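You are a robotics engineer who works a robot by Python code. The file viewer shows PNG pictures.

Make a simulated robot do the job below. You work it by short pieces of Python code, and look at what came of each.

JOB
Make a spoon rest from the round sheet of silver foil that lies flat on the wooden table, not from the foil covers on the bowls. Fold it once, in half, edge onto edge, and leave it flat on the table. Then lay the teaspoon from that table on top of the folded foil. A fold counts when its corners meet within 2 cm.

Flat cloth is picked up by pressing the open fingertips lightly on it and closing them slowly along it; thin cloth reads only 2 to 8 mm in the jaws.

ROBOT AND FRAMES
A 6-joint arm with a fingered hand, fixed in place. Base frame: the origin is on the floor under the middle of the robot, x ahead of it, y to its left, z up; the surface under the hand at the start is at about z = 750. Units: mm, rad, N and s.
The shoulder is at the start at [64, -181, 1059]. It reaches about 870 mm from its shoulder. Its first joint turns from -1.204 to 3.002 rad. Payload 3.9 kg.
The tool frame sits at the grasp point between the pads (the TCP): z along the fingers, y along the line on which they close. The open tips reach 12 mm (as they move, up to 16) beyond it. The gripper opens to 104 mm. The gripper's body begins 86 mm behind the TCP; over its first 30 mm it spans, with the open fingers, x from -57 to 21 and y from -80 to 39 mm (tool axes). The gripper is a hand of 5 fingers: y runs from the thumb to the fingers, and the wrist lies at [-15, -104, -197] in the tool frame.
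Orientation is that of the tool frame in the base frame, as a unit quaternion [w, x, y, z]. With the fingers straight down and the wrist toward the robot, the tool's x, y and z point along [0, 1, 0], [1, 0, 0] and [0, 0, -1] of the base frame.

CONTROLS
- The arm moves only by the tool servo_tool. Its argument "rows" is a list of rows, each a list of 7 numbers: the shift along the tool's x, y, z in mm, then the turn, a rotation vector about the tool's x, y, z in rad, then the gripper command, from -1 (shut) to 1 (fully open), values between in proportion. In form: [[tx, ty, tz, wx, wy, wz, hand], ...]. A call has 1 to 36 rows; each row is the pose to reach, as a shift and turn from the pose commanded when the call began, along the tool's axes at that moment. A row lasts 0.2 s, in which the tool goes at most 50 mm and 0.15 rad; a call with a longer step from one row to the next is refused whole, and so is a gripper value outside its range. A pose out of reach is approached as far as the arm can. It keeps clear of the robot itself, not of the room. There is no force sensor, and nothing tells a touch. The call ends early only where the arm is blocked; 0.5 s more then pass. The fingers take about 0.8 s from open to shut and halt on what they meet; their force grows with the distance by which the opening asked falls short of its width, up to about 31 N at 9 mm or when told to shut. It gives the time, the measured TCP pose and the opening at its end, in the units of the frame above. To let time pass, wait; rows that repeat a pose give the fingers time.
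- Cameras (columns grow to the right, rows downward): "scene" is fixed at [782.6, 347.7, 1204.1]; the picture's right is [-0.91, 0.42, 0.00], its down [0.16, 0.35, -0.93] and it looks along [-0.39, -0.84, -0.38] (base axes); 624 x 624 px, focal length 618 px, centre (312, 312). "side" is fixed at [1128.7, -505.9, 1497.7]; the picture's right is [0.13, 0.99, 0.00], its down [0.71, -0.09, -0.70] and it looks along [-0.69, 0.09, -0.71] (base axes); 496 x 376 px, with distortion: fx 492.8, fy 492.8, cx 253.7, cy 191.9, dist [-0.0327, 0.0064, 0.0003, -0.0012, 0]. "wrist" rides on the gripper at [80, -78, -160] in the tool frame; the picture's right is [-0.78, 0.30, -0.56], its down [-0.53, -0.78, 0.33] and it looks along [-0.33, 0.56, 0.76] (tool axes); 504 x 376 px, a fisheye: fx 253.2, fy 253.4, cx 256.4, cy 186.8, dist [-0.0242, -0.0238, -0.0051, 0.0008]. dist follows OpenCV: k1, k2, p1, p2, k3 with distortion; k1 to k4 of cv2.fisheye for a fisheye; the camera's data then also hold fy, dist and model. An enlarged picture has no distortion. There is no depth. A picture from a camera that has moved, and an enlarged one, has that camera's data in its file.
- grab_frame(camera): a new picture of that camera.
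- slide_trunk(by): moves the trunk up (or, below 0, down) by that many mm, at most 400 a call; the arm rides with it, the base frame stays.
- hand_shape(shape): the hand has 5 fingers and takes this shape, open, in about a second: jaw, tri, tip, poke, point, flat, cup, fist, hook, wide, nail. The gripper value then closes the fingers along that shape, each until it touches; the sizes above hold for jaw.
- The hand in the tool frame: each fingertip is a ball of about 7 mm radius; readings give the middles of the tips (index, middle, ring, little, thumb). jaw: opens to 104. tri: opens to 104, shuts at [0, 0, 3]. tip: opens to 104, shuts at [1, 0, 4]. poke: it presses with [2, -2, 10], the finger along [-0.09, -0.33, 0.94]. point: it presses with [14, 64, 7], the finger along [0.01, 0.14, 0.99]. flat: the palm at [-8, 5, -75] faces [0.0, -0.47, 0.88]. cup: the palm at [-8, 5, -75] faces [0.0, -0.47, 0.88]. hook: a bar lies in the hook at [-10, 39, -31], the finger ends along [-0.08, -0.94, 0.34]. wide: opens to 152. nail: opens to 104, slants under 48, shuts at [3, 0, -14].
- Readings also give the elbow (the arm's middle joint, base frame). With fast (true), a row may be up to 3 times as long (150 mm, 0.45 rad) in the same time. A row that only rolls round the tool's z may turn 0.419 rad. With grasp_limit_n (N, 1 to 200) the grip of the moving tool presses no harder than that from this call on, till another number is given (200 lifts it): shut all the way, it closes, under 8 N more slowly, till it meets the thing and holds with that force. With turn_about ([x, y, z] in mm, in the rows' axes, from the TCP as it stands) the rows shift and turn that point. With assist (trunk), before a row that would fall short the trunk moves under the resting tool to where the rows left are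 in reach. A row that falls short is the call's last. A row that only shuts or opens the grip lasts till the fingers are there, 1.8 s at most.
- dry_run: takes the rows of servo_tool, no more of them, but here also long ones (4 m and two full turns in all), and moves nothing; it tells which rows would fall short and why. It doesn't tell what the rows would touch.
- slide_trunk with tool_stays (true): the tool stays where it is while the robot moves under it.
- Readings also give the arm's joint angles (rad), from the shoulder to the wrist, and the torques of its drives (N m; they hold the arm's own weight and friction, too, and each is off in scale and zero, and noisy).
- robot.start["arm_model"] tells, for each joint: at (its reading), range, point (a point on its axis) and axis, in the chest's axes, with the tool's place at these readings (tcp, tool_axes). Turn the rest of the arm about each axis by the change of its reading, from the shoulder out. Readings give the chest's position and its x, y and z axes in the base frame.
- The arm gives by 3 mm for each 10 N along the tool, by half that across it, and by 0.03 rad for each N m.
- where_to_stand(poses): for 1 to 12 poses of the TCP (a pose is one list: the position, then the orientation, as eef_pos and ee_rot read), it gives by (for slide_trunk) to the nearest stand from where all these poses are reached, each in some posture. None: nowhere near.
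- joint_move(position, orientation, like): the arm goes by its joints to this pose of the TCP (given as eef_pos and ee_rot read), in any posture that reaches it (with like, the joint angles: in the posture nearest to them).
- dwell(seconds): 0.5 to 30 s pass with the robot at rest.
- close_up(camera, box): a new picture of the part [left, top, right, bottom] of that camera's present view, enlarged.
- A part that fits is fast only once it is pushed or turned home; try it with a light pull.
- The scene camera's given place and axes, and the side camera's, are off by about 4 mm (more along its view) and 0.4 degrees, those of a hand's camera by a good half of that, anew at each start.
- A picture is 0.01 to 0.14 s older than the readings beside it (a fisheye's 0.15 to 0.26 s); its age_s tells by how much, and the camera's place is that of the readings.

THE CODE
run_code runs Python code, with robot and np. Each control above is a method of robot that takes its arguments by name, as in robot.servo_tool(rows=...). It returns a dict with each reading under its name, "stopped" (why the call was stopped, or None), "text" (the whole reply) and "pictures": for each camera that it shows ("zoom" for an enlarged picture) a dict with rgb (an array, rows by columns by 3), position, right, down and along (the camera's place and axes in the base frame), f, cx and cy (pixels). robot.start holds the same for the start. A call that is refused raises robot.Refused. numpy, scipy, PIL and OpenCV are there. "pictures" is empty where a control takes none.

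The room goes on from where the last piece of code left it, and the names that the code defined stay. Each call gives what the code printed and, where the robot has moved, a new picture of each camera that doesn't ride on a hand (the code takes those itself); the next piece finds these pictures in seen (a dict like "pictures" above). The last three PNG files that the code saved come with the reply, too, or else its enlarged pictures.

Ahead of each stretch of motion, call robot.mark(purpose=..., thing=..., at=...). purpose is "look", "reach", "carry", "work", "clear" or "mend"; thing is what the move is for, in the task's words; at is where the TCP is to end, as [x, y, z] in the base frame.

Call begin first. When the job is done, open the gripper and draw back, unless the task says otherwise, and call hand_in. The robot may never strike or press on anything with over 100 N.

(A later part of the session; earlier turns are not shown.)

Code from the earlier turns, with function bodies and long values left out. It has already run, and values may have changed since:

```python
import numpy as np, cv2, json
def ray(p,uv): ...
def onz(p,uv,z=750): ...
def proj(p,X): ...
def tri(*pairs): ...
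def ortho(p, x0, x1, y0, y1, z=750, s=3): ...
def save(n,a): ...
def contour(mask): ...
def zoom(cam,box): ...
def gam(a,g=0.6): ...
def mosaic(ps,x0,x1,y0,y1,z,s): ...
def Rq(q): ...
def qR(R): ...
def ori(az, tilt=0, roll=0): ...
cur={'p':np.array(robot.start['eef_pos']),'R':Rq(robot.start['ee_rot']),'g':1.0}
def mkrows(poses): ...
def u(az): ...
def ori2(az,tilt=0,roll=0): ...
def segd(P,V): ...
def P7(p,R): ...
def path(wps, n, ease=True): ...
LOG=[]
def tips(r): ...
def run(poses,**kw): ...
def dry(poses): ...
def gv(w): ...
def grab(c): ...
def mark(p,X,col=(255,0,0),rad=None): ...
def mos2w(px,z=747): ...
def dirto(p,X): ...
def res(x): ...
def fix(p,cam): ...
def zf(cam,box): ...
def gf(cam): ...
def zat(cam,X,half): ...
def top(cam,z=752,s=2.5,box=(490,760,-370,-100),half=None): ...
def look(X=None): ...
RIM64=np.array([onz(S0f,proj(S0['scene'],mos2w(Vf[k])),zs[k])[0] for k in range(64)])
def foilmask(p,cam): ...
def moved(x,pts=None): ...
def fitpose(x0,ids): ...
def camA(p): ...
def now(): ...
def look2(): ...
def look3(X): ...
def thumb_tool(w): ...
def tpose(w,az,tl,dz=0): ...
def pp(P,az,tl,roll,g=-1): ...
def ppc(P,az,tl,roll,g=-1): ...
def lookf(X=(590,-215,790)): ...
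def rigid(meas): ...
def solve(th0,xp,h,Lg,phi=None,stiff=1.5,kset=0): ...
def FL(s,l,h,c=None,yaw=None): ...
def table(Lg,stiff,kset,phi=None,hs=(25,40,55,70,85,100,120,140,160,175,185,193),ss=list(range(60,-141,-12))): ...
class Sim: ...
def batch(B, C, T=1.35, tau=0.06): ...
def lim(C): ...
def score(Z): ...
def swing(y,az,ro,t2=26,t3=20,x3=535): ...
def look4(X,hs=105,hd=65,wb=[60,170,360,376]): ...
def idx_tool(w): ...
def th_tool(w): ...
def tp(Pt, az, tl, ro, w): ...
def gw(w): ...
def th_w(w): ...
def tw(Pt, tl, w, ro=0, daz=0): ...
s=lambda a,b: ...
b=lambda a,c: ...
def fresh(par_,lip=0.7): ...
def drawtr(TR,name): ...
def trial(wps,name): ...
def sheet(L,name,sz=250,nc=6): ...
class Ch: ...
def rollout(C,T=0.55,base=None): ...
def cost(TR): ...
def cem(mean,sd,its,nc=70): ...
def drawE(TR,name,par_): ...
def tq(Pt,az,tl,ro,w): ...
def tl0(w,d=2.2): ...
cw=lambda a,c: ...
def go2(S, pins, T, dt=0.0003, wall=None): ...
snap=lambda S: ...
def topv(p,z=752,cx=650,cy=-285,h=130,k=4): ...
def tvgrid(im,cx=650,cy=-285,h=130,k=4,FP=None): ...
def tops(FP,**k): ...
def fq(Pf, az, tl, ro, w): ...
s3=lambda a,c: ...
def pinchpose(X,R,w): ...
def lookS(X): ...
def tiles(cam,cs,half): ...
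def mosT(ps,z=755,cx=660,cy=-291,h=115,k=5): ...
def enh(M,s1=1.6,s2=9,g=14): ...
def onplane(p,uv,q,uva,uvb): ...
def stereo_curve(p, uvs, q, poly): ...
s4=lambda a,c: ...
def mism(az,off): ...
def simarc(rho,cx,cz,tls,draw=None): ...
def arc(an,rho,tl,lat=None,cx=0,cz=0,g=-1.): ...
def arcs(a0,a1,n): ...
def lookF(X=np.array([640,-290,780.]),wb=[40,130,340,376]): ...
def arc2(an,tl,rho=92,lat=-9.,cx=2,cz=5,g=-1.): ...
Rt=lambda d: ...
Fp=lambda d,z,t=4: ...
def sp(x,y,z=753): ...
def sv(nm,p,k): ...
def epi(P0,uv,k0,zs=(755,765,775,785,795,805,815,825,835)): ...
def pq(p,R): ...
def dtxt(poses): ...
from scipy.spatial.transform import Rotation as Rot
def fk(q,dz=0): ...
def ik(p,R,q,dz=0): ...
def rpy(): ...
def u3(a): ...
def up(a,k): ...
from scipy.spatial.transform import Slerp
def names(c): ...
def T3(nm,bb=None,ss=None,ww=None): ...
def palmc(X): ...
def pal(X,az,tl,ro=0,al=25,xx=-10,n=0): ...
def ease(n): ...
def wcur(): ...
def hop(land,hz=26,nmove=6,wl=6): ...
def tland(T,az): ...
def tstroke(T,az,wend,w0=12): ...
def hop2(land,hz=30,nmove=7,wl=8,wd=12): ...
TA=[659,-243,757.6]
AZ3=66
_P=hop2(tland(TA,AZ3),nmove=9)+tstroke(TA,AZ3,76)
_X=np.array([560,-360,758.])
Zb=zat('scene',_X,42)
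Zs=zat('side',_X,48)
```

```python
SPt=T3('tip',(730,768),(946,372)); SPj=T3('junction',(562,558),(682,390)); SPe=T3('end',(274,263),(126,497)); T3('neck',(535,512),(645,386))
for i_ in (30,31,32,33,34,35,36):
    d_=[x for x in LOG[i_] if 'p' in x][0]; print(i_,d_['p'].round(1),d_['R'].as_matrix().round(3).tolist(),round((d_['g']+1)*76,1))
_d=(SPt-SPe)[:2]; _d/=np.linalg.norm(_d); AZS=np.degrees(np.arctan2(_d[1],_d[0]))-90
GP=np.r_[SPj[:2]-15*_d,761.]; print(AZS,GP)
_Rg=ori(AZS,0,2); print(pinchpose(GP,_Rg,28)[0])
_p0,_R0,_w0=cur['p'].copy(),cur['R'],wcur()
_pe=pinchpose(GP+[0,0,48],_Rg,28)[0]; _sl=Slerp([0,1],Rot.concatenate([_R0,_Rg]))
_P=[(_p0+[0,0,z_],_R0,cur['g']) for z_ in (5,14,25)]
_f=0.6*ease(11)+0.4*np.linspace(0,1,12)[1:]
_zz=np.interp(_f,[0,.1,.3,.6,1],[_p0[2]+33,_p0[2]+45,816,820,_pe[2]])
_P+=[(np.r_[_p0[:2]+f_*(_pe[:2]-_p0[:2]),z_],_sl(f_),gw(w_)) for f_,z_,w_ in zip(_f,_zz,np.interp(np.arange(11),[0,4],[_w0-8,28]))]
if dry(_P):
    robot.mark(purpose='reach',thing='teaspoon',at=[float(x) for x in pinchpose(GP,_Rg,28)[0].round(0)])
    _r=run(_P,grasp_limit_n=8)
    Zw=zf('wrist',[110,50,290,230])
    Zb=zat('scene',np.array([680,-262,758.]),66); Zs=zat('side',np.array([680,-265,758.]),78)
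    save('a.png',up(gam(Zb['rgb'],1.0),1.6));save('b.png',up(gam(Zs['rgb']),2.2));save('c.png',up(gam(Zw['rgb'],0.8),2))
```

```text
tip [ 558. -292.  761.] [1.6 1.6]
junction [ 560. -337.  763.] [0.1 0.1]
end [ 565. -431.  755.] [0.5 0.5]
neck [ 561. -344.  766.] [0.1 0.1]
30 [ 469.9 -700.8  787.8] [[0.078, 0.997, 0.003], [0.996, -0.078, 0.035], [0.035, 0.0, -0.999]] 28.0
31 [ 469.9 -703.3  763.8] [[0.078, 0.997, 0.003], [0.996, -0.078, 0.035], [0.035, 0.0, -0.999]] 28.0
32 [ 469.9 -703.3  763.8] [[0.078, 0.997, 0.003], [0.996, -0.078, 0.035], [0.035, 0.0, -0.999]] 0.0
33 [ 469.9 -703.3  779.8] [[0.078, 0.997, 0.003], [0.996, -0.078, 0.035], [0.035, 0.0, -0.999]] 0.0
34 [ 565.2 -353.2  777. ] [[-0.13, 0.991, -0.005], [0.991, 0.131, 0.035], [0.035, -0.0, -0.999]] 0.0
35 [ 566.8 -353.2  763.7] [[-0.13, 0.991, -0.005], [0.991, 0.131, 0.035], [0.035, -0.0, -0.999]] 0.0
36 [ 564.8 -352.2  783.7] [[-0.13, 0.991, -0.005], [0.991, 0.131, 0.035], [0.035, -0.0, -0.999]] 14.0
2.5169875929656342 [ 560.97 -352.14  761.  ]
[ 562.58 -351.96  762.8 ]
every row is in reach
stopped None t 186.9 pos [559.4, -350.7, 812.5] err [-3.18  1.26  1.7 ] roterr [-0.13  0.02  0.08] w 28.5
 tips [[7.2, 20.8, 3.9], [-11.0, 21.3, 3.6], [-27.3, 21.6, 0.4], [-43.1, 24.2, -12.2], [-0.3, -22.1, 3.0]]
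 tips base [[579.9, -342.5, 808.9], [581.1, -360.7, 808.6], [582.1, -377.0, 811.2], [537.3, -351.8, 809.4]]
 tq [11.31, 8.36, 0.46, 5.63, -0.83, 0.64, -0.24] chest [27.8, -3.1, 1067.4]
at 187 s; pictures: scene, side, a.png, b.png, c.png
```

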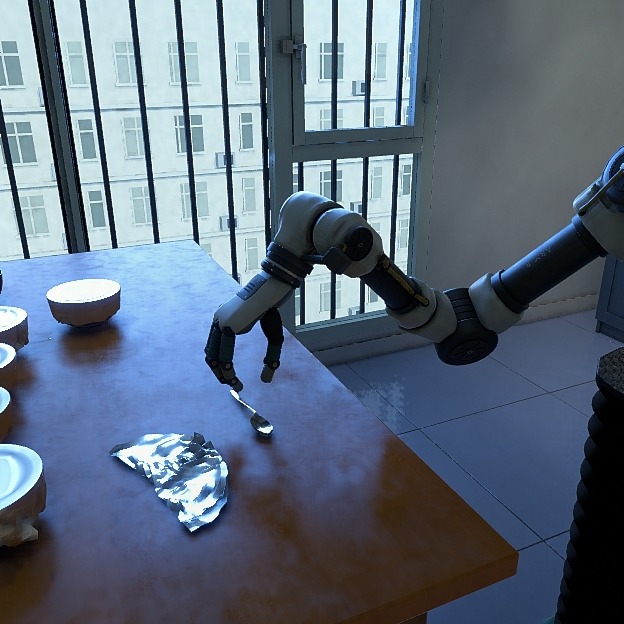

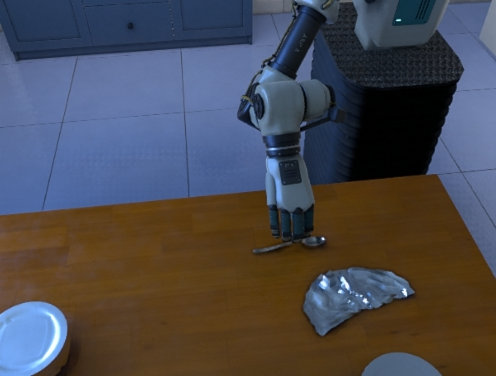

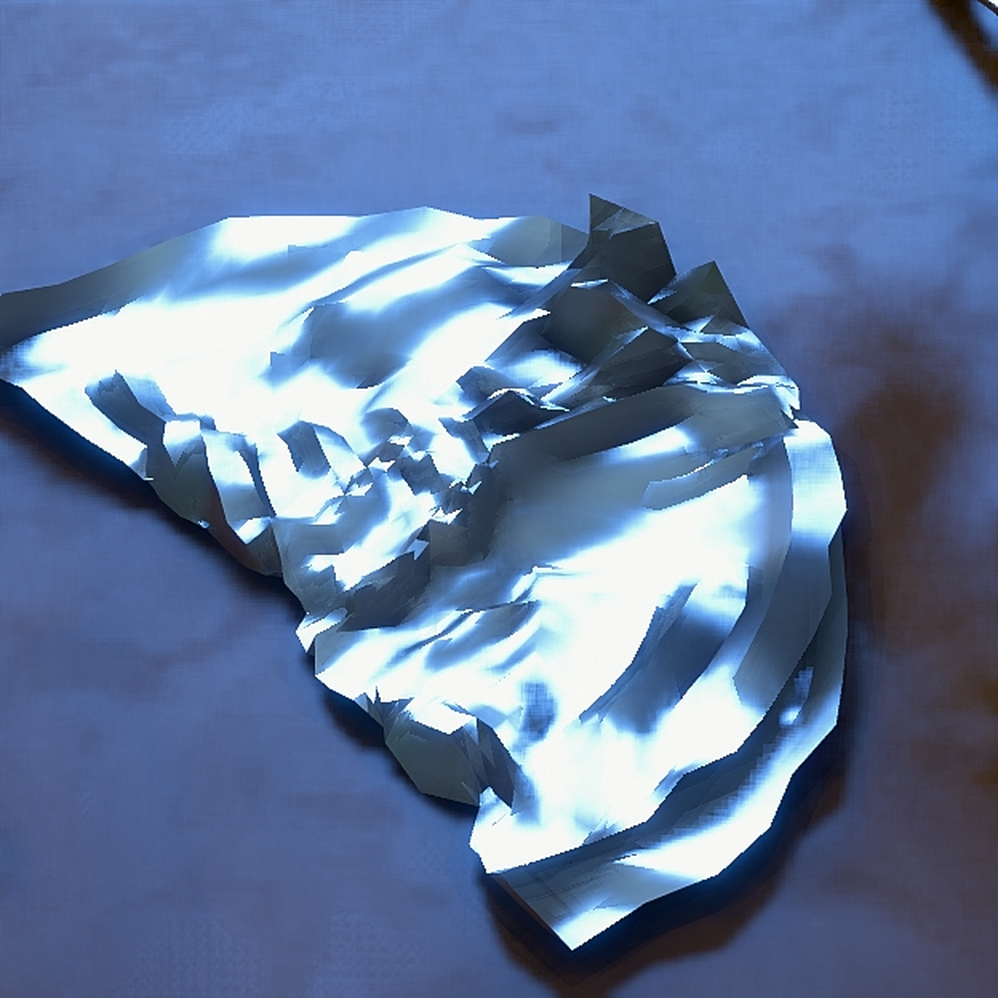

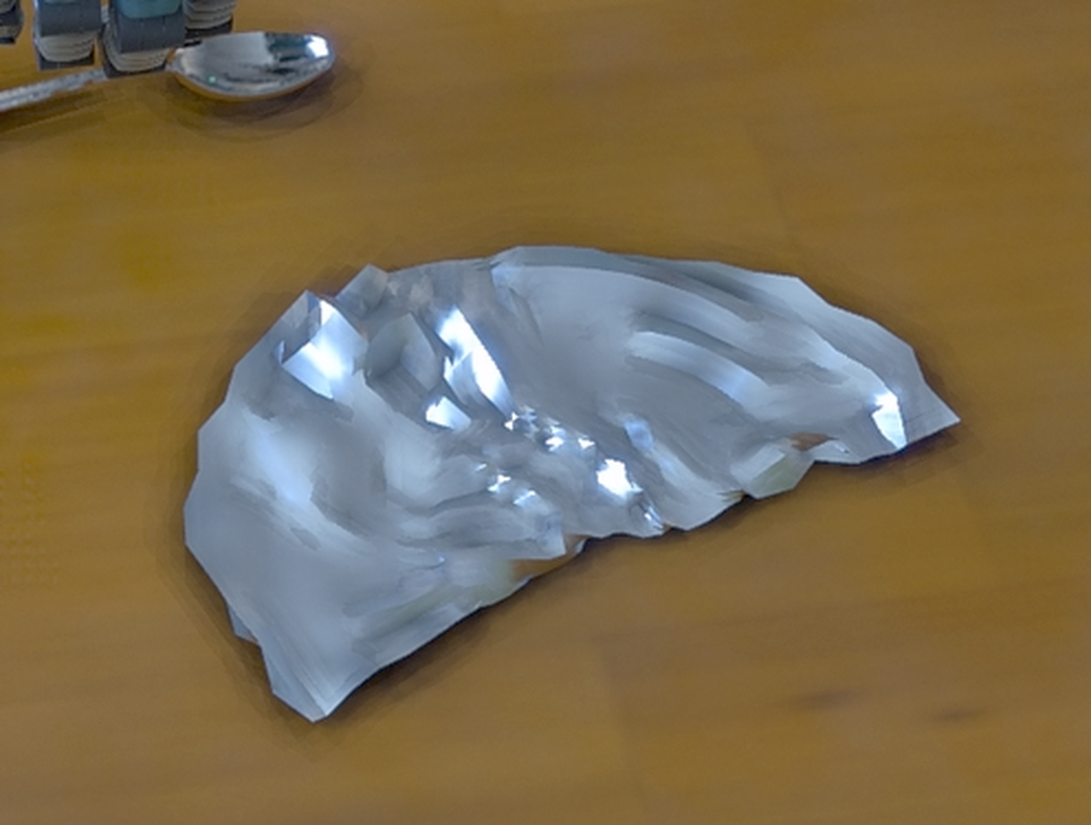

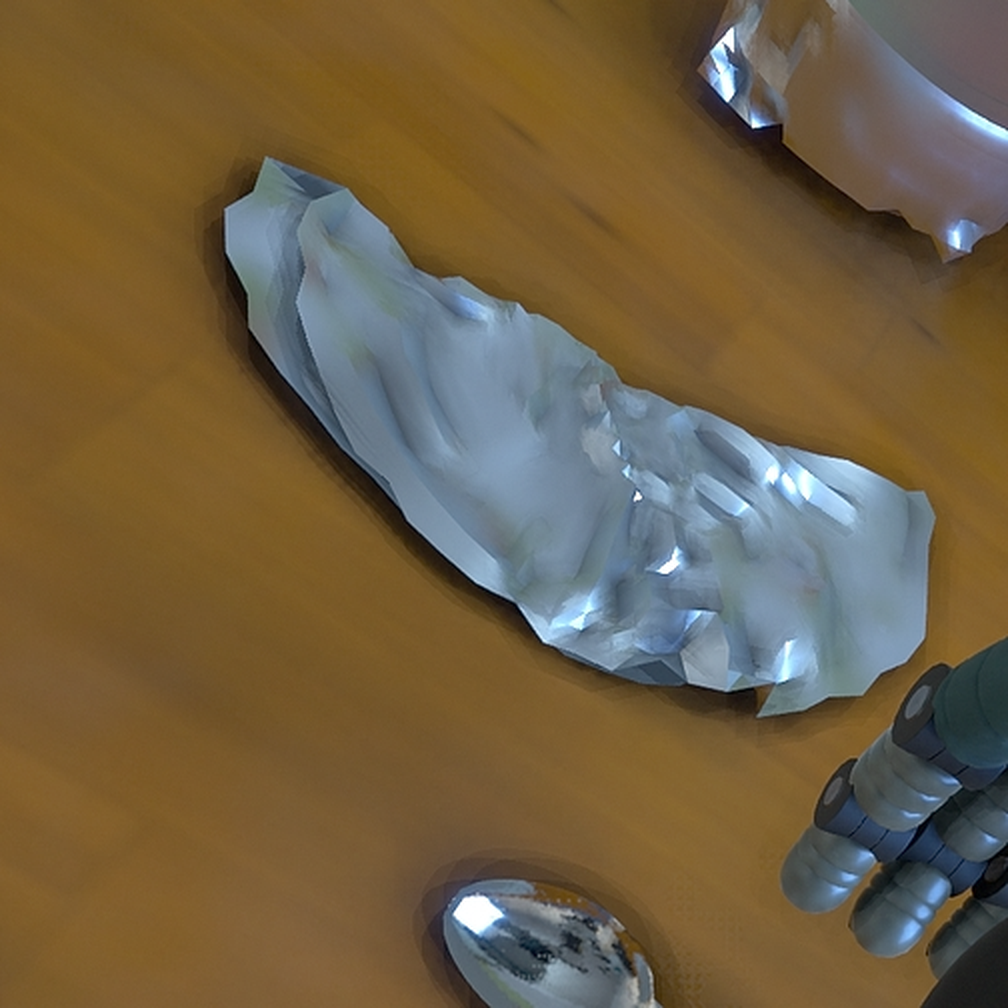

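```python
T3('hem a',(590,194),(322,300),(758,717))
T3('hem a2',(590,194),(305,290))
T3('hem a3',(590,194),None,(722,612))
T3('hem b',(659,223),(305,290),(727,690))
T3('hem c',(715,260),(370,265),(680,655))
T3('hem c2',(715,260),(370,265))
T3('left end low',(572,950),(960,421),(267,157))
T3('left top',(487,873),(903,447),(347,188))
T3('left top2',(470,845),(860,463),(388,228))
T3('top1',(645,823),(890,393),(310,203))
T3('top2',(683,775),(845,355),(298,232))
T3('top3',(738,750),(800,325),(298,310))
T3('low1',(718,877),(910,347),(225,208))
T3('low2',(770,825),(870,318),(225,255))
T3('low3',(836,725),(797,277),(248,328))
T3('m1',(847,512),(600,250),(410,523))
T3('m2',(828,432),(520,246),(475,583))
T3('m3',(799,392),(430,262),(545,642))
T3('r1',(545,215),(232,372),(862,696))
T3('r2',(427,206),(198,432),(910,662))
T3('r3',(228,217),(184,520),(926,640))
T3('r4',(0,295),(272,692),(935,515))
_out=[(316,722),(272,692),(258,643),(237,635),(226,600),(188,545),(184,510),(198,465),(198,432),(226,400),(232,372),(305,290),(335,295),(370,265),(390,272),(490,258),(520,246),(600,250),(720,262),(797,277),(830,305),(870,318),(910,347),(925,382),(960,421),(903,447),(860,463),(812,462),(800,485),(757,499),(745,494),(700,527),(655,536),(590,538),(575,557),(500,600),(380,668)]
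OUT=np.array([np.ravel(onz(Zs,s(*p_),757))[:2] for p_ in _out]); print(OUT.round(0).tolist())
def area(Q): return abs(np.dot(Q[:,0],np.roll(Q[:,1],1))-np.dot(Q[:,1],np.roll(Q[:,0],1)))/2
print(area(OUT),area(RIM64[:,:2]),area(OUT)/area(RIM64[:,:2]))
```

```text
hem a [ 643. -324.  766.] [5.7 8.5 9.2]
hem a2 [ 647. -321.  773.] [2.5 2.5]
hem a3 [ 650. -310.  776.] [3. 3.]
hem b [ 638. -320.  763.] [0.3 0.9 0.9]
hem c [ 635. -303.  766.] [1.8 2.1 3.2]
hem c2 [ 634. -301.  766.] [0.3 0.3]
left end low [ 694. -163.  755.] [0.4 1.6 1.5]
left top [ 701. -180.  757.] [1.  1.  1.2]
left top2 [ 701. -191.  754.] [0.6 1.  1. ]
top1 [ 683. -179.  760.] [3.9 2.9 2.1]
top2 [ 673. -185.  761.] [1.3 1.4 1. ]
top3 [ 661. -193.  756.] [0.6 1.1 1. ]
low1 [ 672. -168.  756.] [0.2 1.2 1.1]
low2 [ 662. -175.  756.] [0.7 1.5 1.4]
low3 [ 647. -190.  757.] [0.5 1.4 1.3]
m1 [ 631. -239.  756.] [0.4 2.5 2.3]
m2 [ 627. -259.  757.] [0.8 1.5 1.4]
m3 [ 627. -280.  752.] [0.4 0.9 0.6]
r1 [ 657. -345.  761.] [7.2 3.1 8.7]
r2 [ 675. -355.  762.] [7.5 0.6 7.7]
r3 [ 700. -364.  758.] [3.3 2.8 1.7]
r4 [ 744. -351.  758.] [1.6 1.6 0.1]
[[754.0, -342.0], [745.0, -351.0], [732.0, -351.0], [729.0, -356.0], [720.0, -356.0], [704.0, -362.0], [694.0, -361.0], [682.0, -355.0], [672.0, -353.0], [664.0, -344.0], [656.0, -341.0], [634.0, -317.0], [637.0, -310.0], [628.0, -298.0], [631.0, -294.0], [631.0, -267.0], [628.0, -258.0], [632.0, -237.0], [640.0, -207.0], [647.0, -189.0], [657.0, -183.0], [662.0, -174.0], [672.0, -167.0], [683.0, -167.0], [695.0, -162.0], [700.0, -179.0], [703.0, -191.0], [701.0, -203.0], [707.0, -208.0], [710.0, -220.0], [708.0, -223.0], [715.0, -237.0], [716.0, -248.0], [715.0, -264.0], [719.0, -269.0], [728.0, -291.0], [742.0, -324.0]]
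15352.105589287821 33097.02169533353 0.4638515734318284
at 187 s; pictures: none, as the robot has not moved
```

```python
_X=np.array([645,-315,762.])
Zb=zat('scene',_X,26); Zs=zat('side',_X,30); Zw=zf('wrist',[200,140,260,200])
save('a.png',up(gam(Zb['rgb'],0.7),1.6));save('b.png',up(gam(Zs['rgb']),2.2));save('c.png',up(gam(Zw['rgb'],0.8),2))
```

```text
at 187 s; pictures: a.png, b.png, c.png
```

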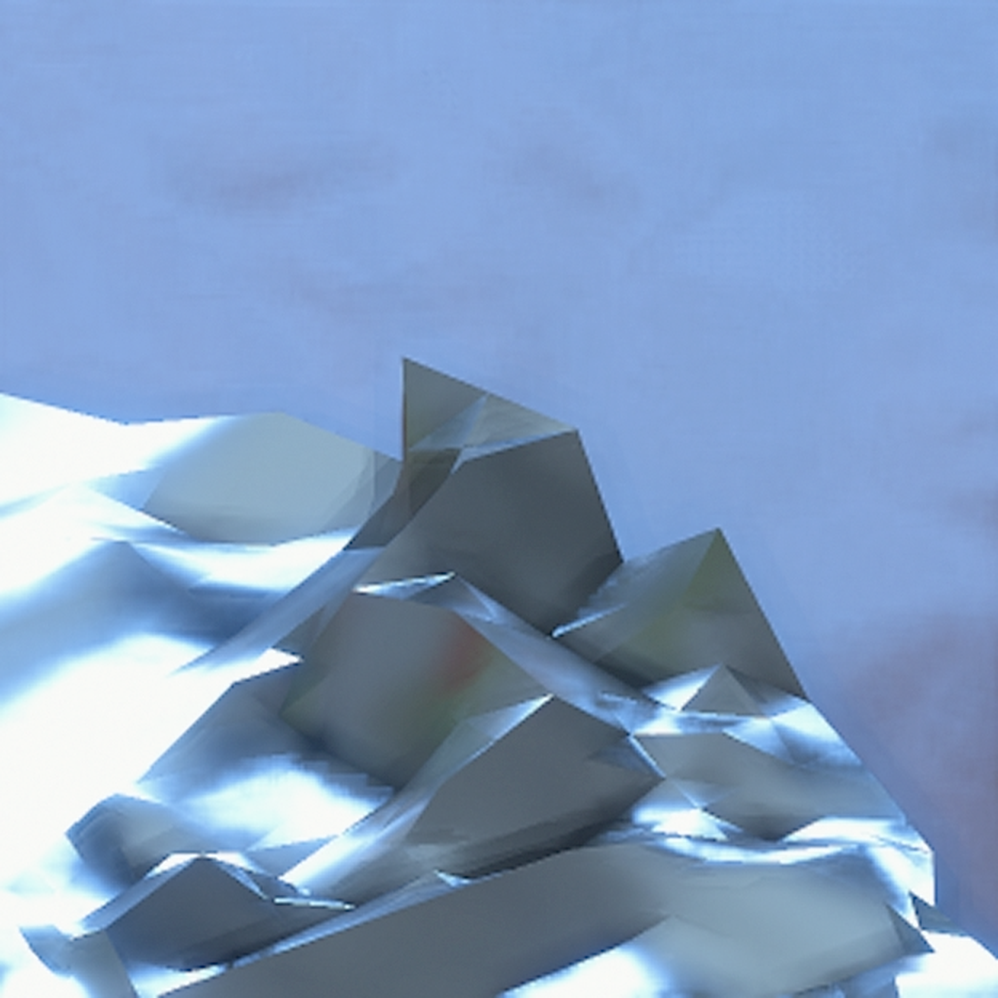

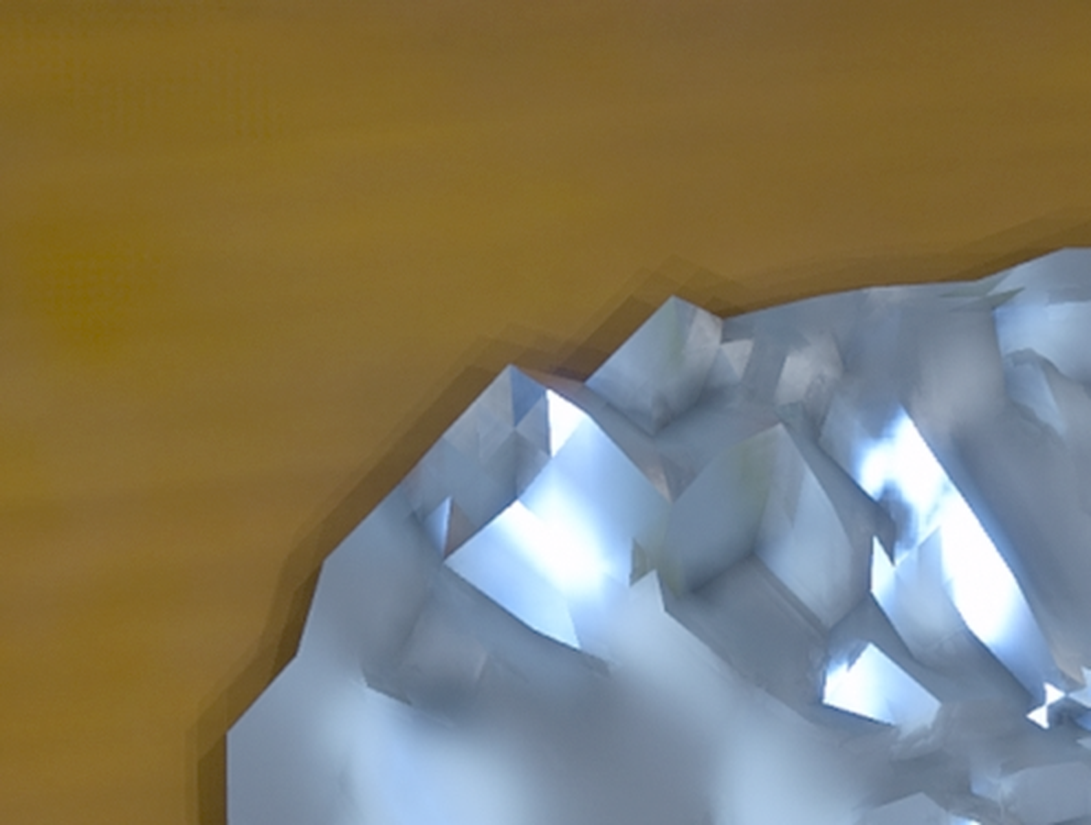

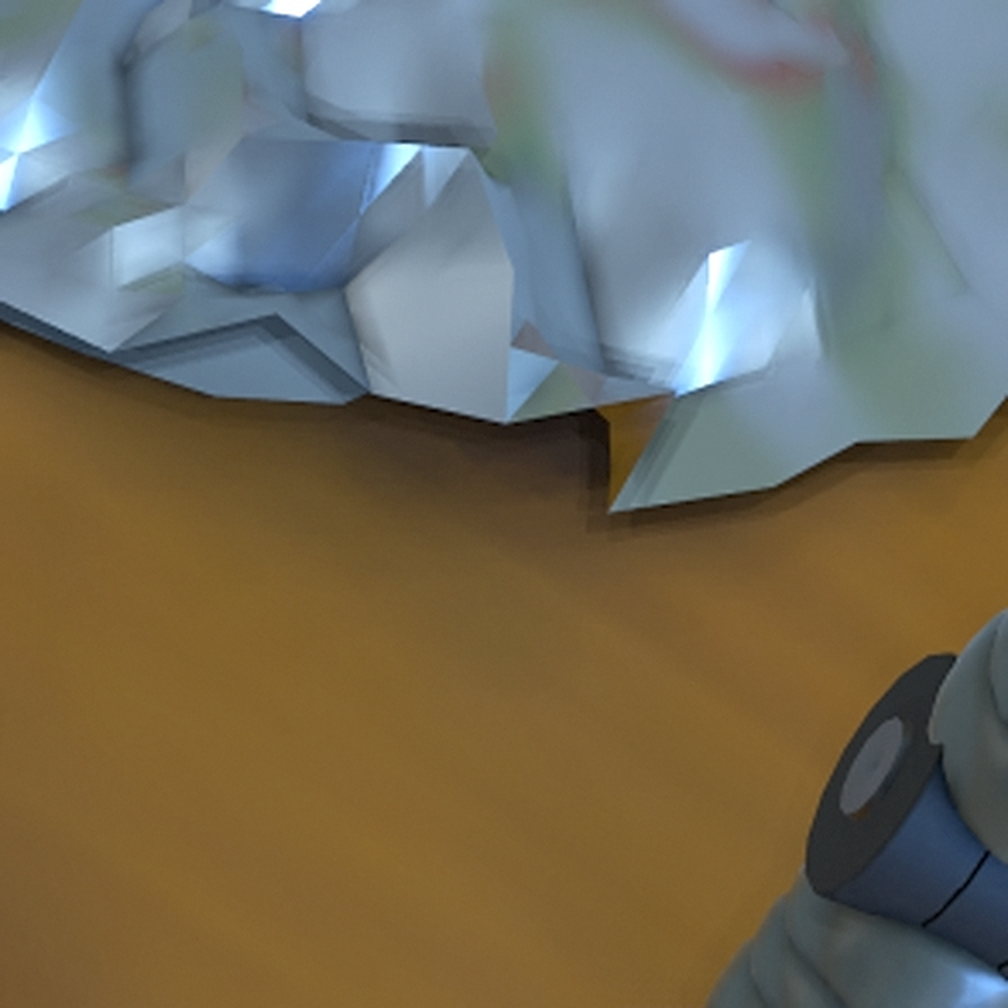

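```python
T3('peak1',(403,358),(452,497),(678,397))
T3('peak1 b',(403,358),(445,440))
T3('peak1 c',(403,358),None,(678,397))
T3('peak2',(577,430),(510,365),(508,423))
T3('peak2b',(487,393),(547,388),(510,345))
T3('peak3',(719,528),(673,296),(275,315))
T3('peak3',(719,528),(673,296),(368,394))
T3('inner',(455,573),(782,423),(468,148))
T3('fold',(460,463),(518,500),(512,265))
for ww in [(210,396),(345,404),(600,410),(610,513),(775,487),(855,443),(975,437)]: print(ww,np.ravel(onz(Zw,cw(*ww),753)).round(0))
```

```text
peak1 [ 649. -329.  764.] [2.7 3.7 1.6]
peak1 b [ 648. -328.  767.] [0.3 0.3]
peak1 c [ 647. -330.  765.] [0.2 0.2]
peak2 [ 638. -320.  763.] [0.3 1.2 1.2]
peak2b [ 643. -318.  767.] [2.3 1.4 2.3]
peak3 [ 633. -302.  765.] [0.5 1.2 1.2]
peak3 [ 633. -306.  764.] [1.1 4.9 5.5]
inner [ 652. -301.  769.] [1.3 6.  6.6]
fold [ 650. -318.  762.] [3.5 3.6 2.8]
(210, 396) [ 632. -303.  753.]
(345, 404) [ 638. -312.  753.]
(600, 410) [ 652. -328.  753.]
(610, 513) [ 644. -332.  753.]
(775, 487) [ 655. -343.  753.]
(855, 443) [ 664. -347.  753.]
(975, 437) [ 672. -356.  753.]
at 187 s; pictures: none, as the robot has not moved
```

```python
FS=np.array([640.5,-308,757.6])
_L=lambda z_: fq(FS+[0,0,z_],29,-7,4,28)
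_pe,_Re,_g=_L(28); _p0=cur['p'].copy(); _sl=Slerp([0,1],Rot.concatenate([cur['R'],_Re]))
_f=0.5*ease(6)+0.5*np.linspace(0,1,7)[1:]
_P=[(np.r_[_p0[:2]+f_*(_pe[:2]-_p0[:2]),_p0[2]+f_**2*(_pe[2]-_p0[2])],_sl(f_),cur['g']) for f_ in _f]
_P+=[_L(z_) for z_ in (19,11,5,1,0,0)]
_P2=[_L(z_) for z_ in (5,14,24)]
_pa=_L(30)[0]; _pe=pinchpose(GP+[0,0,24],_Rg,28)[0]; _sl=Slerp([0,1],Rot.concatenate([_Re,_Rg]))
_P2+=[(_pa+f_*(_pe-_pa)+[0,0,6*np.sin(np.pi*f_)],_sl(f_),cur['g']) for f_ in _f]
if dry(_P+_P2):
    robot.mark(purpose='work',thing='silver foil',at=[float(x) for x in _P[-1][0].round(0)])
    _r=run(_P,grasp_limit_n=8)
    robot.mark(purpose='reach',thing='teaspoon',at=[float(x) for x in pinchpose(GP,_Rg,28)[0].round(0)])
    _r=run(_P2)
    Zw=zf('wrist',[130,50,330,250])
    Zb=zat('scene',np.array([688,-262,758.]),68); Zs=zat('side',np.array([680,-265,758.]),78)
    save('a.png',up(gam(Zb['rgb'],1.0),1.6));save('b.png',up(gam(Zs['rgb']),2.2));save('c.png',up(gam(Zw['rgb'],0.8),2))
```

```text
every row is in reach
stopped None t 189.5 pos [622.2, -317.9, 764.9] err [-2.06  0.01  2.36] roterr [-0.55 -0.08 -0.16] w 28.6
 tips [[7.2, 20.8, 3.9], [-11.4, 20.3, 3.3], [-27.3, 21.6, 0.4], [-43.1, 24.2, -12.2], [-0.3, -22.1, 3.0]]
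 tips base [[636.3, -301.5, 759.2], [644.8, -318.0, 758.6], [654.0, -331.3, 760.2], [602.8, -328.8, 764.4]]
 tq [14.02, 5.68, 0.15, 5.61, -0.58, 0.37, -0.29] chest [26.2, -2.5, 1068.0]
stopped None t 191.7 pos [558.7, -352.6, 788.0] err [-3.88 -0.64  1.2 ] roterr [-0.05  0.27  0.  ] w 28.7
 tips [[7.2, 20.8, 3.9], [-11.7, 21.1, 3.6], [-27.3, 21.6, 0.4], [-43.1, 24.2, -12.2], [-0.3, -22.1, 3.0]]
 tips base [[579.2, -344.3, 784.4], [580.3, -363.2, 784.0], [581.5, -378.9, 786.5], [536.6, -353.7, 785.0]]
 tq [10.9, 8.41, 0.42, 5.68, -0.74, 0.59, -0.16] chest [26.3, -2.6, 1067.6]
at 192 s; pictures: scene, side, a.png, b.png, c.png
```

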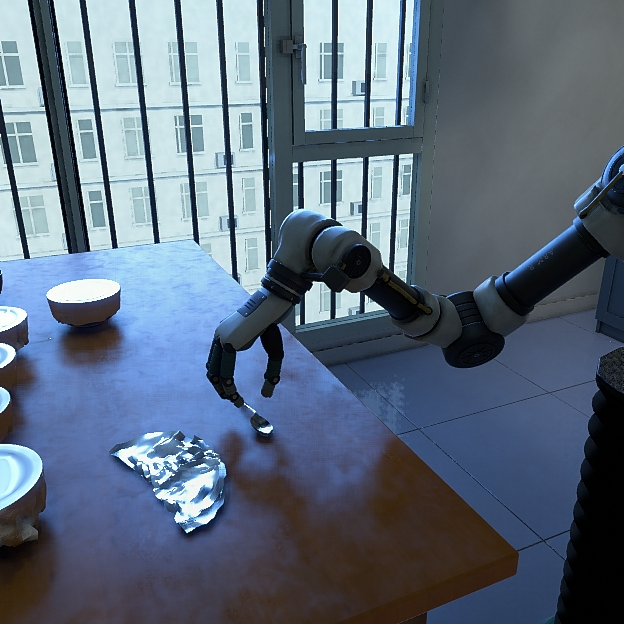

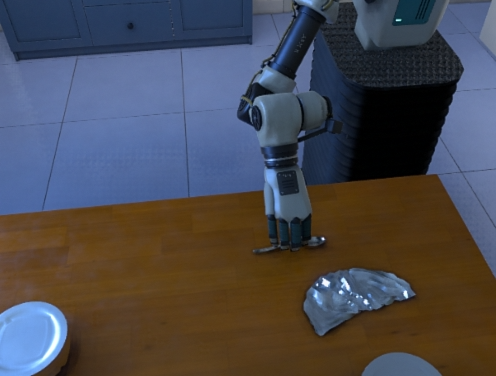

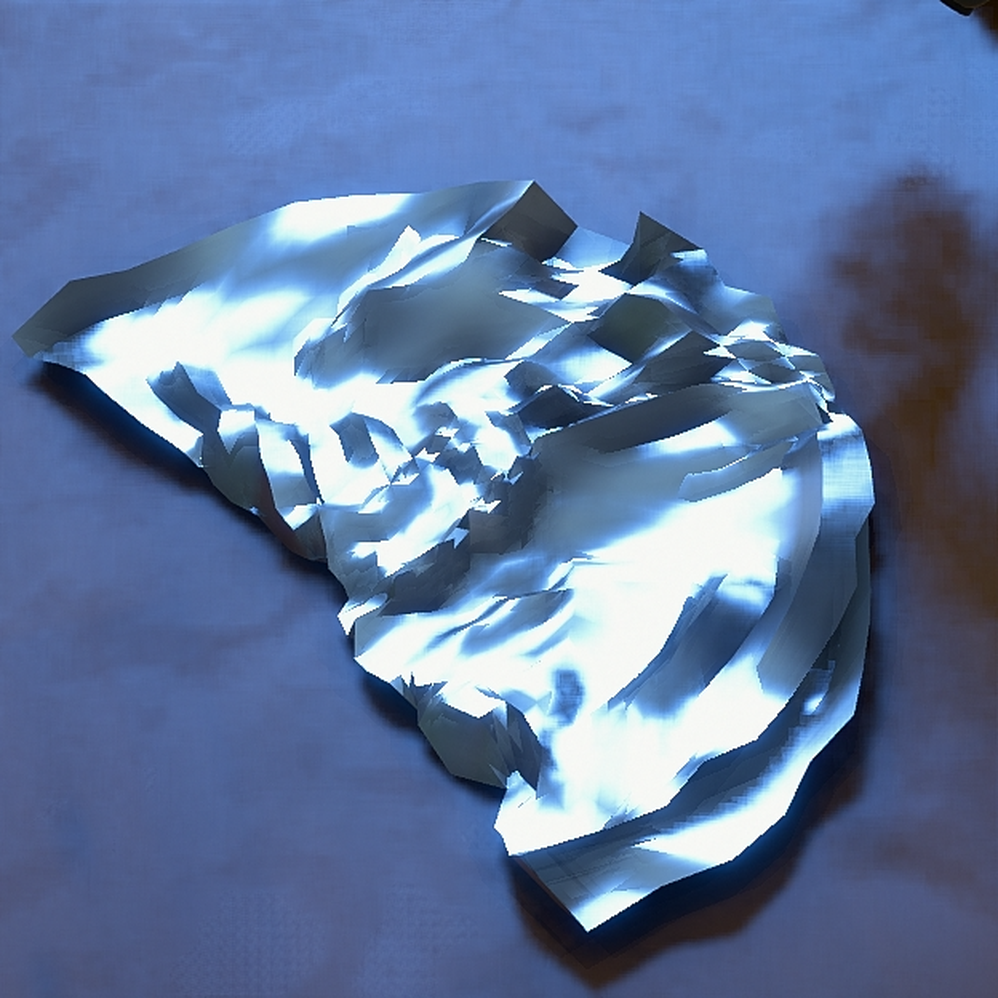

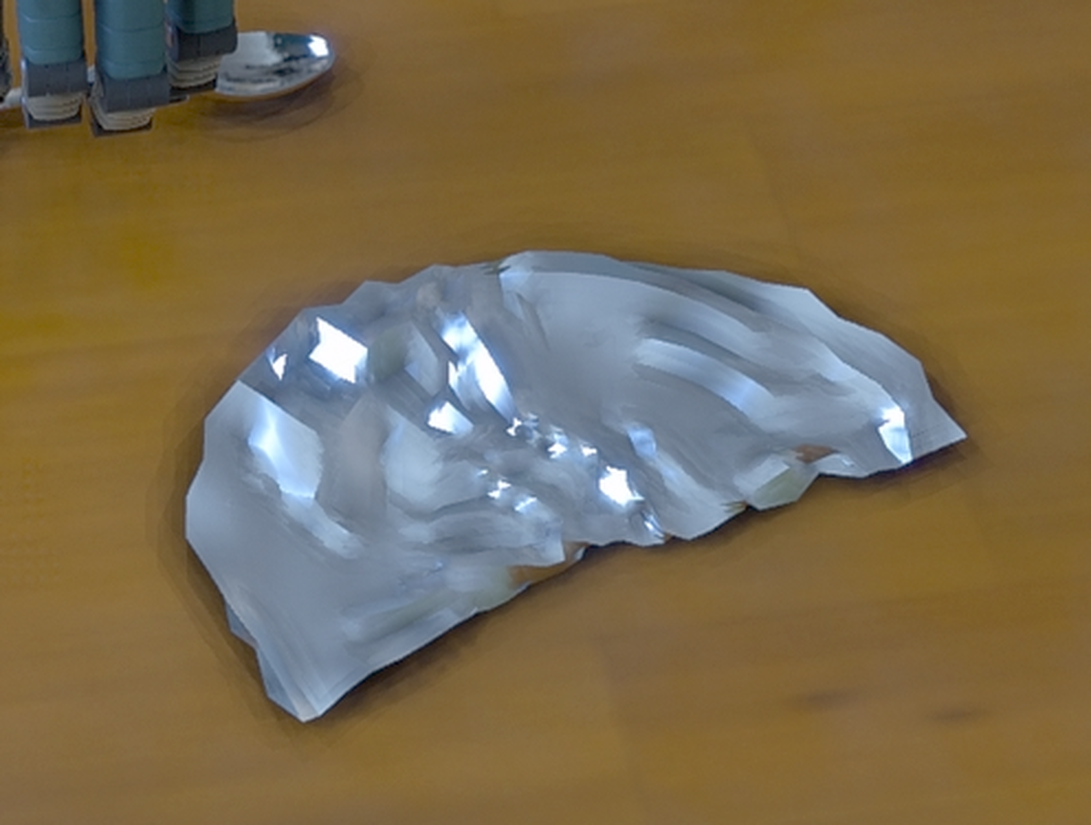

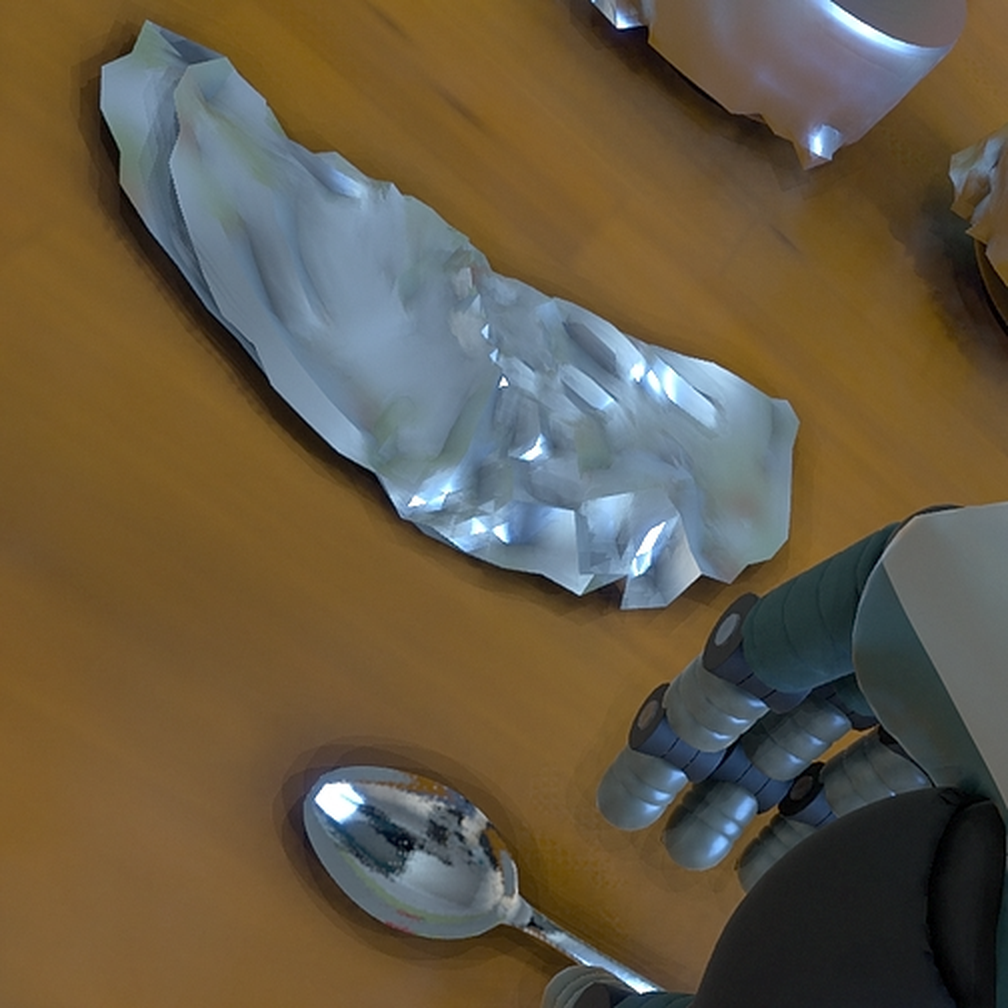

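```python
T3('r bump',(533,180),(238,381),(701,573))
T3('r bump2',(413,194),(204,423),(731,583))
T3('r3',(290,204),(186,505),(770,558))
T3('hem',(640,211),(305,308),(582,595))
T3('hem2',(640,211),(270,350),(625,575))
T3('hem3',(703,249),(305,308),(582,595))
T3('inner',(412,226),None,(680,510))
T3('r end',(12,336),(304,722),(788,400))
T3('l low',(589,932),(966,436),(148,20))
T3('l top',(510,855),(910,462),(226,57))
T3('mid',(874,503),(605,255),(272,385))
print('spoon tip/junction by wrist',np.ravel(onz(Zw,cw(311,790),761.5)).round(1),np.ravel(onz(Zw,cw(520,908),763)).round(1),np.ravel(onz(Zw,cw(600,955),764)).round(1))
_out=[(304,722),(267,698),(255,647),(230,630),(225,600),(188,540),(186,500),(203,462),(204,423),(238,381),(305,308),(340,305),(365,281),(395,283),(433,265),(495,262),(525,250),(605,255),(725,270),(808,290),(840,318),(878,333),(920,362),(933,398),(966,436),(910,462),(865,477),(818,474),(800,500),(760,510),(748,505),(705,535),(660,545),(590,546),(575,562),(500,603),(380,670)]
OUT=np.array([np.ravel(onz(Zs,s(*p_),757))[:2] for p_ in _out]); print(OUT.round(0).tolist(),area(OUT)/area(RIM64[:,:2]))
```

```text
r bump [ 662. -345.  763.] [0.8 3.1 3.2]
r bump2 [ 675. -356.  758.] [6.9 5.6 5.4]
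r3 [ 696. -365.  755.] [6.6 5.4 5.7]
hem [ 643. -323.  760.] [7.3 4.3 7. ]
hem2 [ 649. -331.  758.] [2.3 2.4 0.6]
hem3 [ 638. -321.  756.] [0.7 3.2 3.3]
inner [ 683. -339.  759.] [4.2 4.2]
r end [ 752. -348.  755.] [0.8 3.9 4.3]
l low [ 699. -165.  756.] [1.6 2.6 3.5]
l top [ 706. -182.  758.] [0.7 2.4 2.7]
mid [ 634. -239.  756.] [0.2 2.8 2.9]
spoon tip/junction by wrist [ 556.1 -295.6  761.5] [ 557.1 -341.6  763. ] [ 557.1 -360.8  764. ]
[[754.0, -345.0], [746.0, -352.0], [733.0, -352.0], [728.0, -357.0], [720.0, -357.0], [702.0, -362.0], [691.0, -360.0], [681.0, -354.0], [670.0, -351.0], [659.0, -340.0], [639.0, -318.0], [640.0, -309.0], [633.0, -301.0], [635.0, -293.0], [631.0, -282.0], [632.0, -266.0], [629.0, -257.0], [634.0, -236.0], [642.0, -207.0], [651.0, -187.0], [661.0, -182.0], [667.0, -174.0], [677.0, -166.0], [687.0, -167.0], [699.0, -162.0], [705.0, -179.0], [707.0, -191.0], [705.0, -203.0], [711.0, -210.0], [713.0, -220.0], [711.0, -223.0], [718.0, -236.0], [719.0, -248.0], [717.0, -265.0], [721.0, -270.0], [729.0, -291.0], [743.0, -324.0]] 0.4618871522707628
at 192 s; pictures: none, as the robot has not moved
```

```python
_pg=np.array([562.6,-352.6,763.5])
_P=[(np.r_[_pg[:2],z_],_Rg,cur['g']) for z_ in (780,772,766.5,764,763.5)]+[(_pg,_Rg,-1.0),(_pg,_Rg,-1.0)]
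robot.mark(purpose='reach',thing='teaspoon',at=[float(x) for x in _pg.round(0)])
_r=run(_P,grasp_limit_n=5)
_X=np.array([560,-355,762.])
Zb=zat('scene',_X,45); Zs=zat('side',_X,50); Zw=zf('wrist',[190,170,330,310])
save('a.png',up(gam(Zb['rgb'],0.9),1.6));save('b.png',up(gam(Zs['rgb']),2.2));save('c.png',up(gam(Zw['rgb'],0.8),2))
```

```text
stopped None t 194.5 pos [560.5, -353.4, 764.3] err [-2.1 -0.8  0.8] roterr [ 0.19  0.36 -0.16] w 2.3
 tips [[7.5, 6.7, 4.0], [-10.5, 6.0, 4.0], [-27.5, 1.6, -0.5], [-42.8, 2.9, -11.4], [1.3, -10.5, 3.2]]
 tips base [[566.8, -345.4, 760.6], [567.0, -363.4, 759.9], [563.4, -380.8, 763.7], [549.9, -352.5, 761.2]]
 tq [10.14, 8.42, 0.56, 6.17, -0.83, 0.63, -0.18] chest [26.5, -2.4, 1067.6]
at 195 s; pictures: scene, side, a.png, b.png, c.png
```

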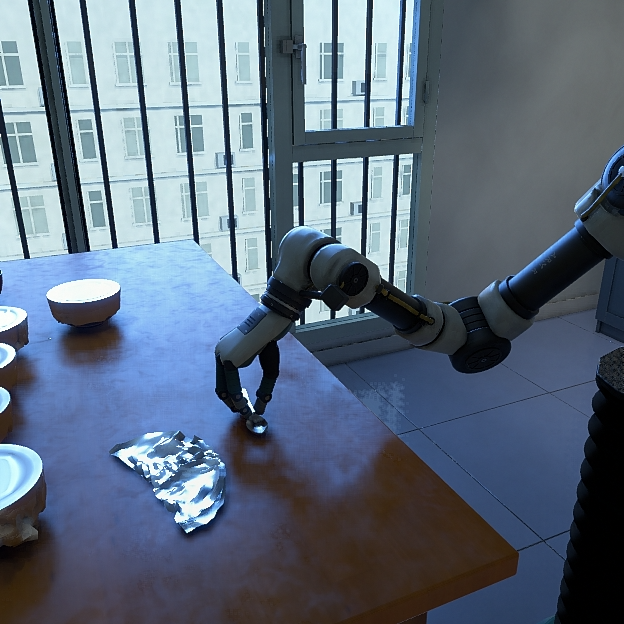

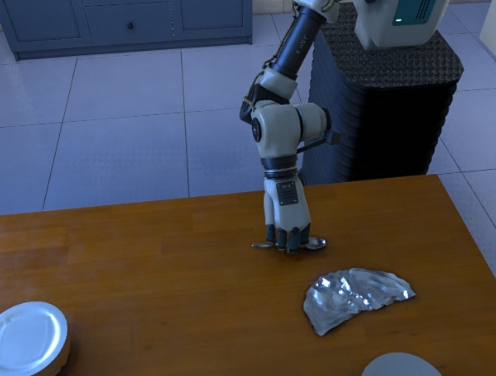

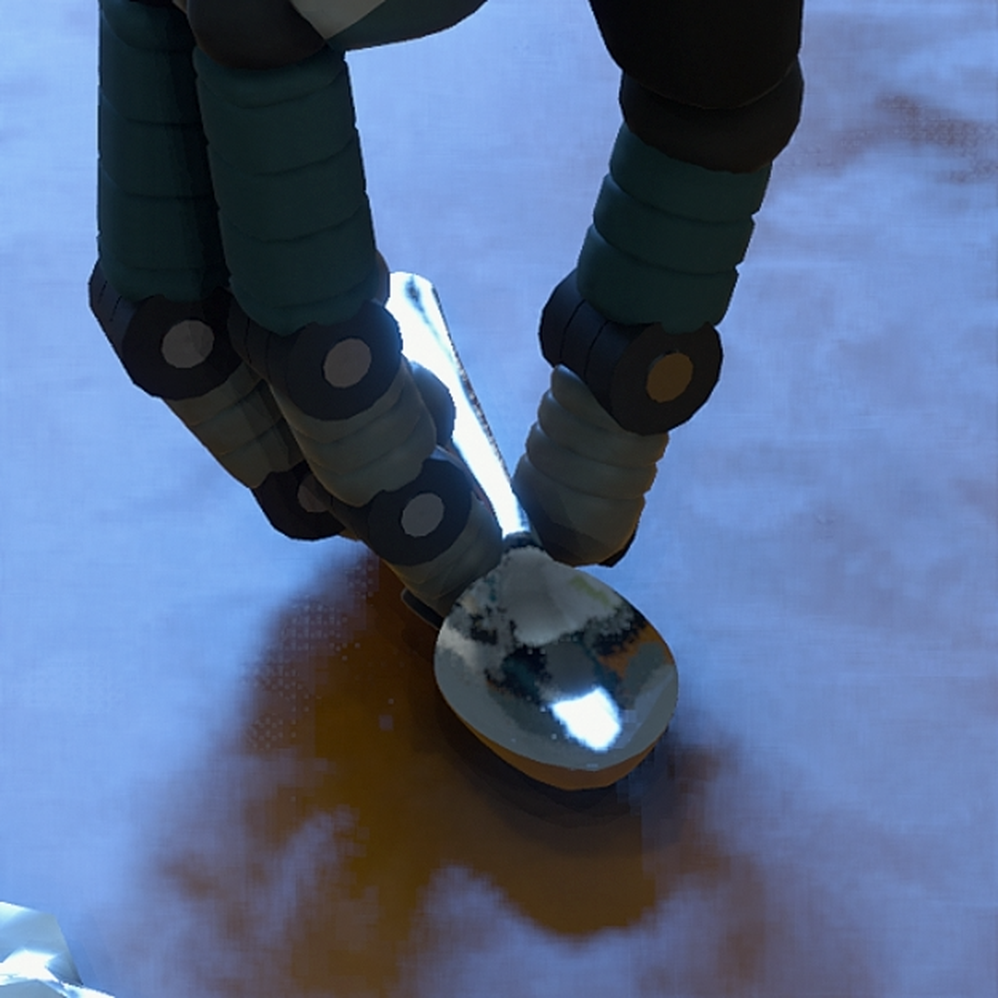

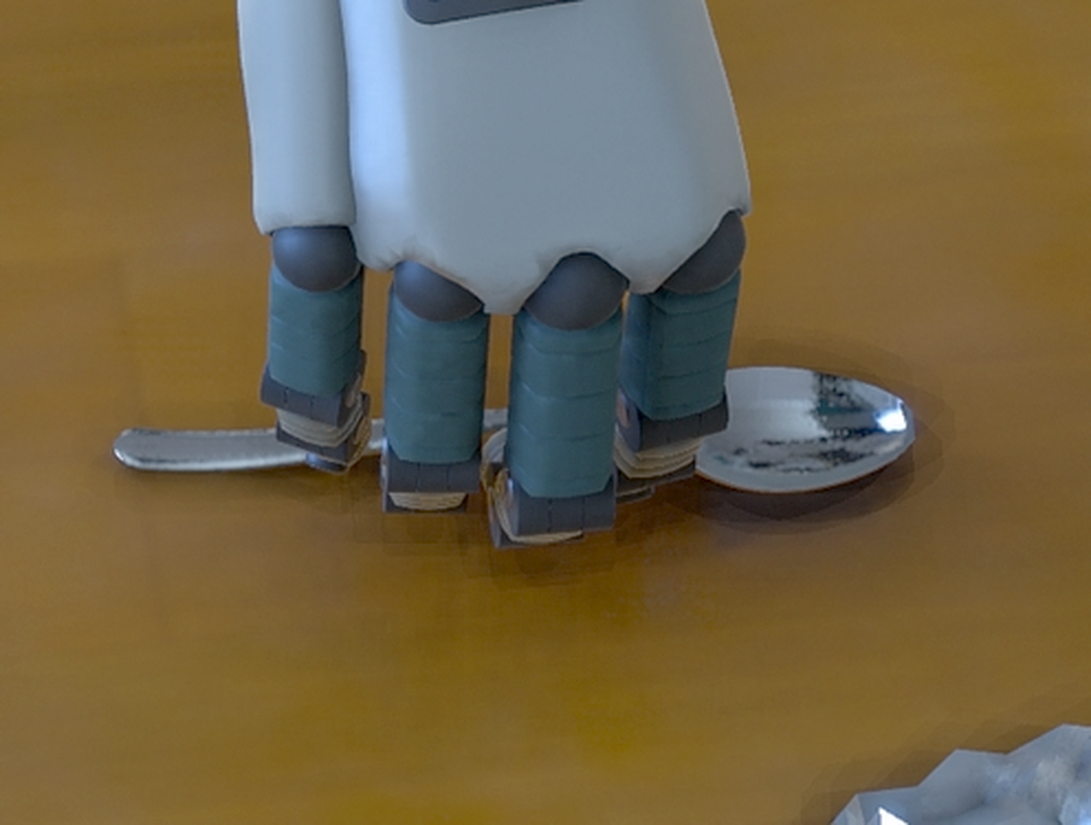

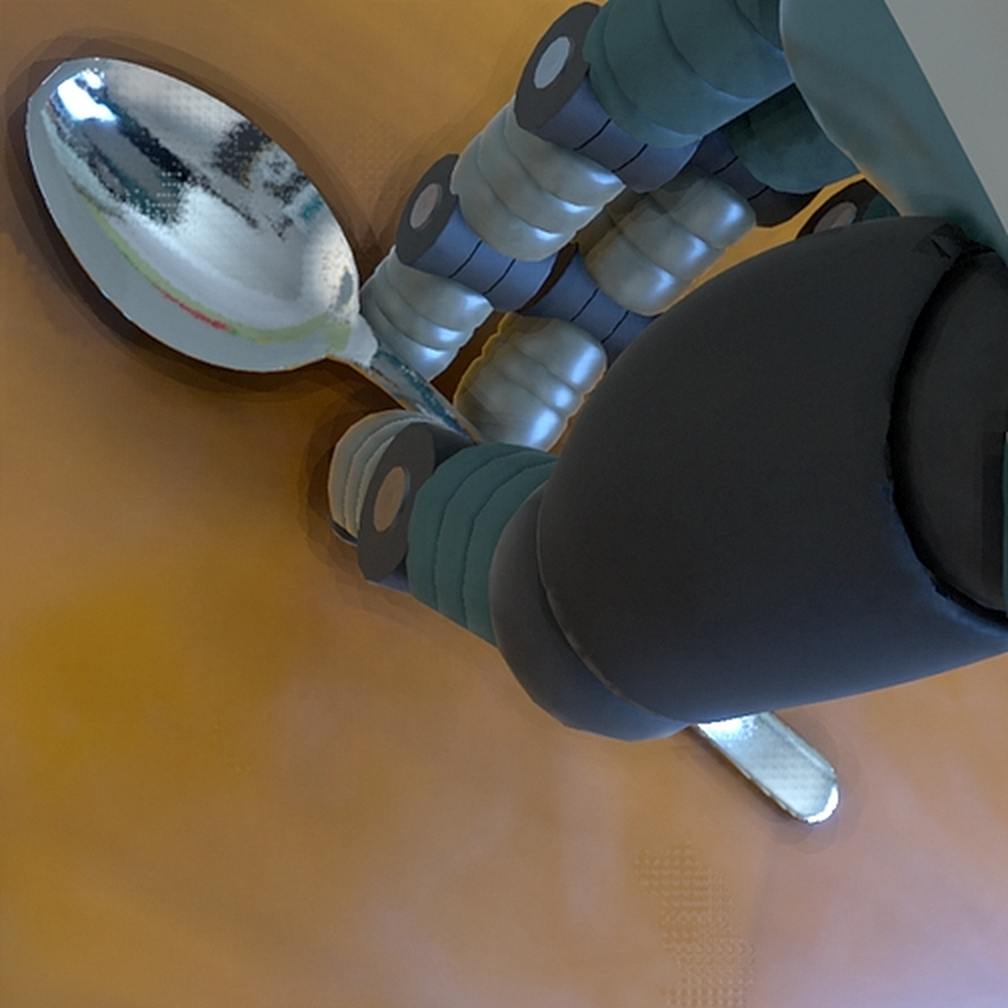

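```python
robot.mark(purpose='carry',thing='teaspoon',at=[686.,-261.,771.])
_P=[(_pg+[0,0,z_],_Rg,-1.0) for z_ in (3,8,14,18)]
_r=run(_P)
_X=np.array([560,-355,778.])
Zb=zat('scene',_X,45); Zs=zat('side',_X,50); Zw=zf('wrist',[190,170,330,310])
save('a.png',up(gam(Zb['rgb'],0.9),1.6));save('b.png',up(gam(Zs['rgb']),2.2));save('c.png',up(gam(Zw['rgb'],0.8),2))
```

```text
stopped None t 195.9 pos [561.3, -351.8, 783.0] err [-1.3  0.8  1.5] roterr [ 0.19  0.36 -0.16] w 0.3
 tips [[7.1, 5.5, 4.4], [-10.7, 4.2, 3.7], [-27.7, -0.7, 0.6], [-42.8, 2.9, -11.4], [1.3, -10.5, 3.2]]
 tips base [[566.4, -344.3, 778.9], [566.0, -362.1, 778.8], [561.9, -379.5, 781.3], [550.7, -350.9, 779.9]]
 tq [10.75, 9.2, 0.42, 5.97, -0.73, 0.71, -0.17] chest [26.6, -2.4, 1067.6]
at 196 s; pictures: scene, side, a.png, b.png, c.png
```

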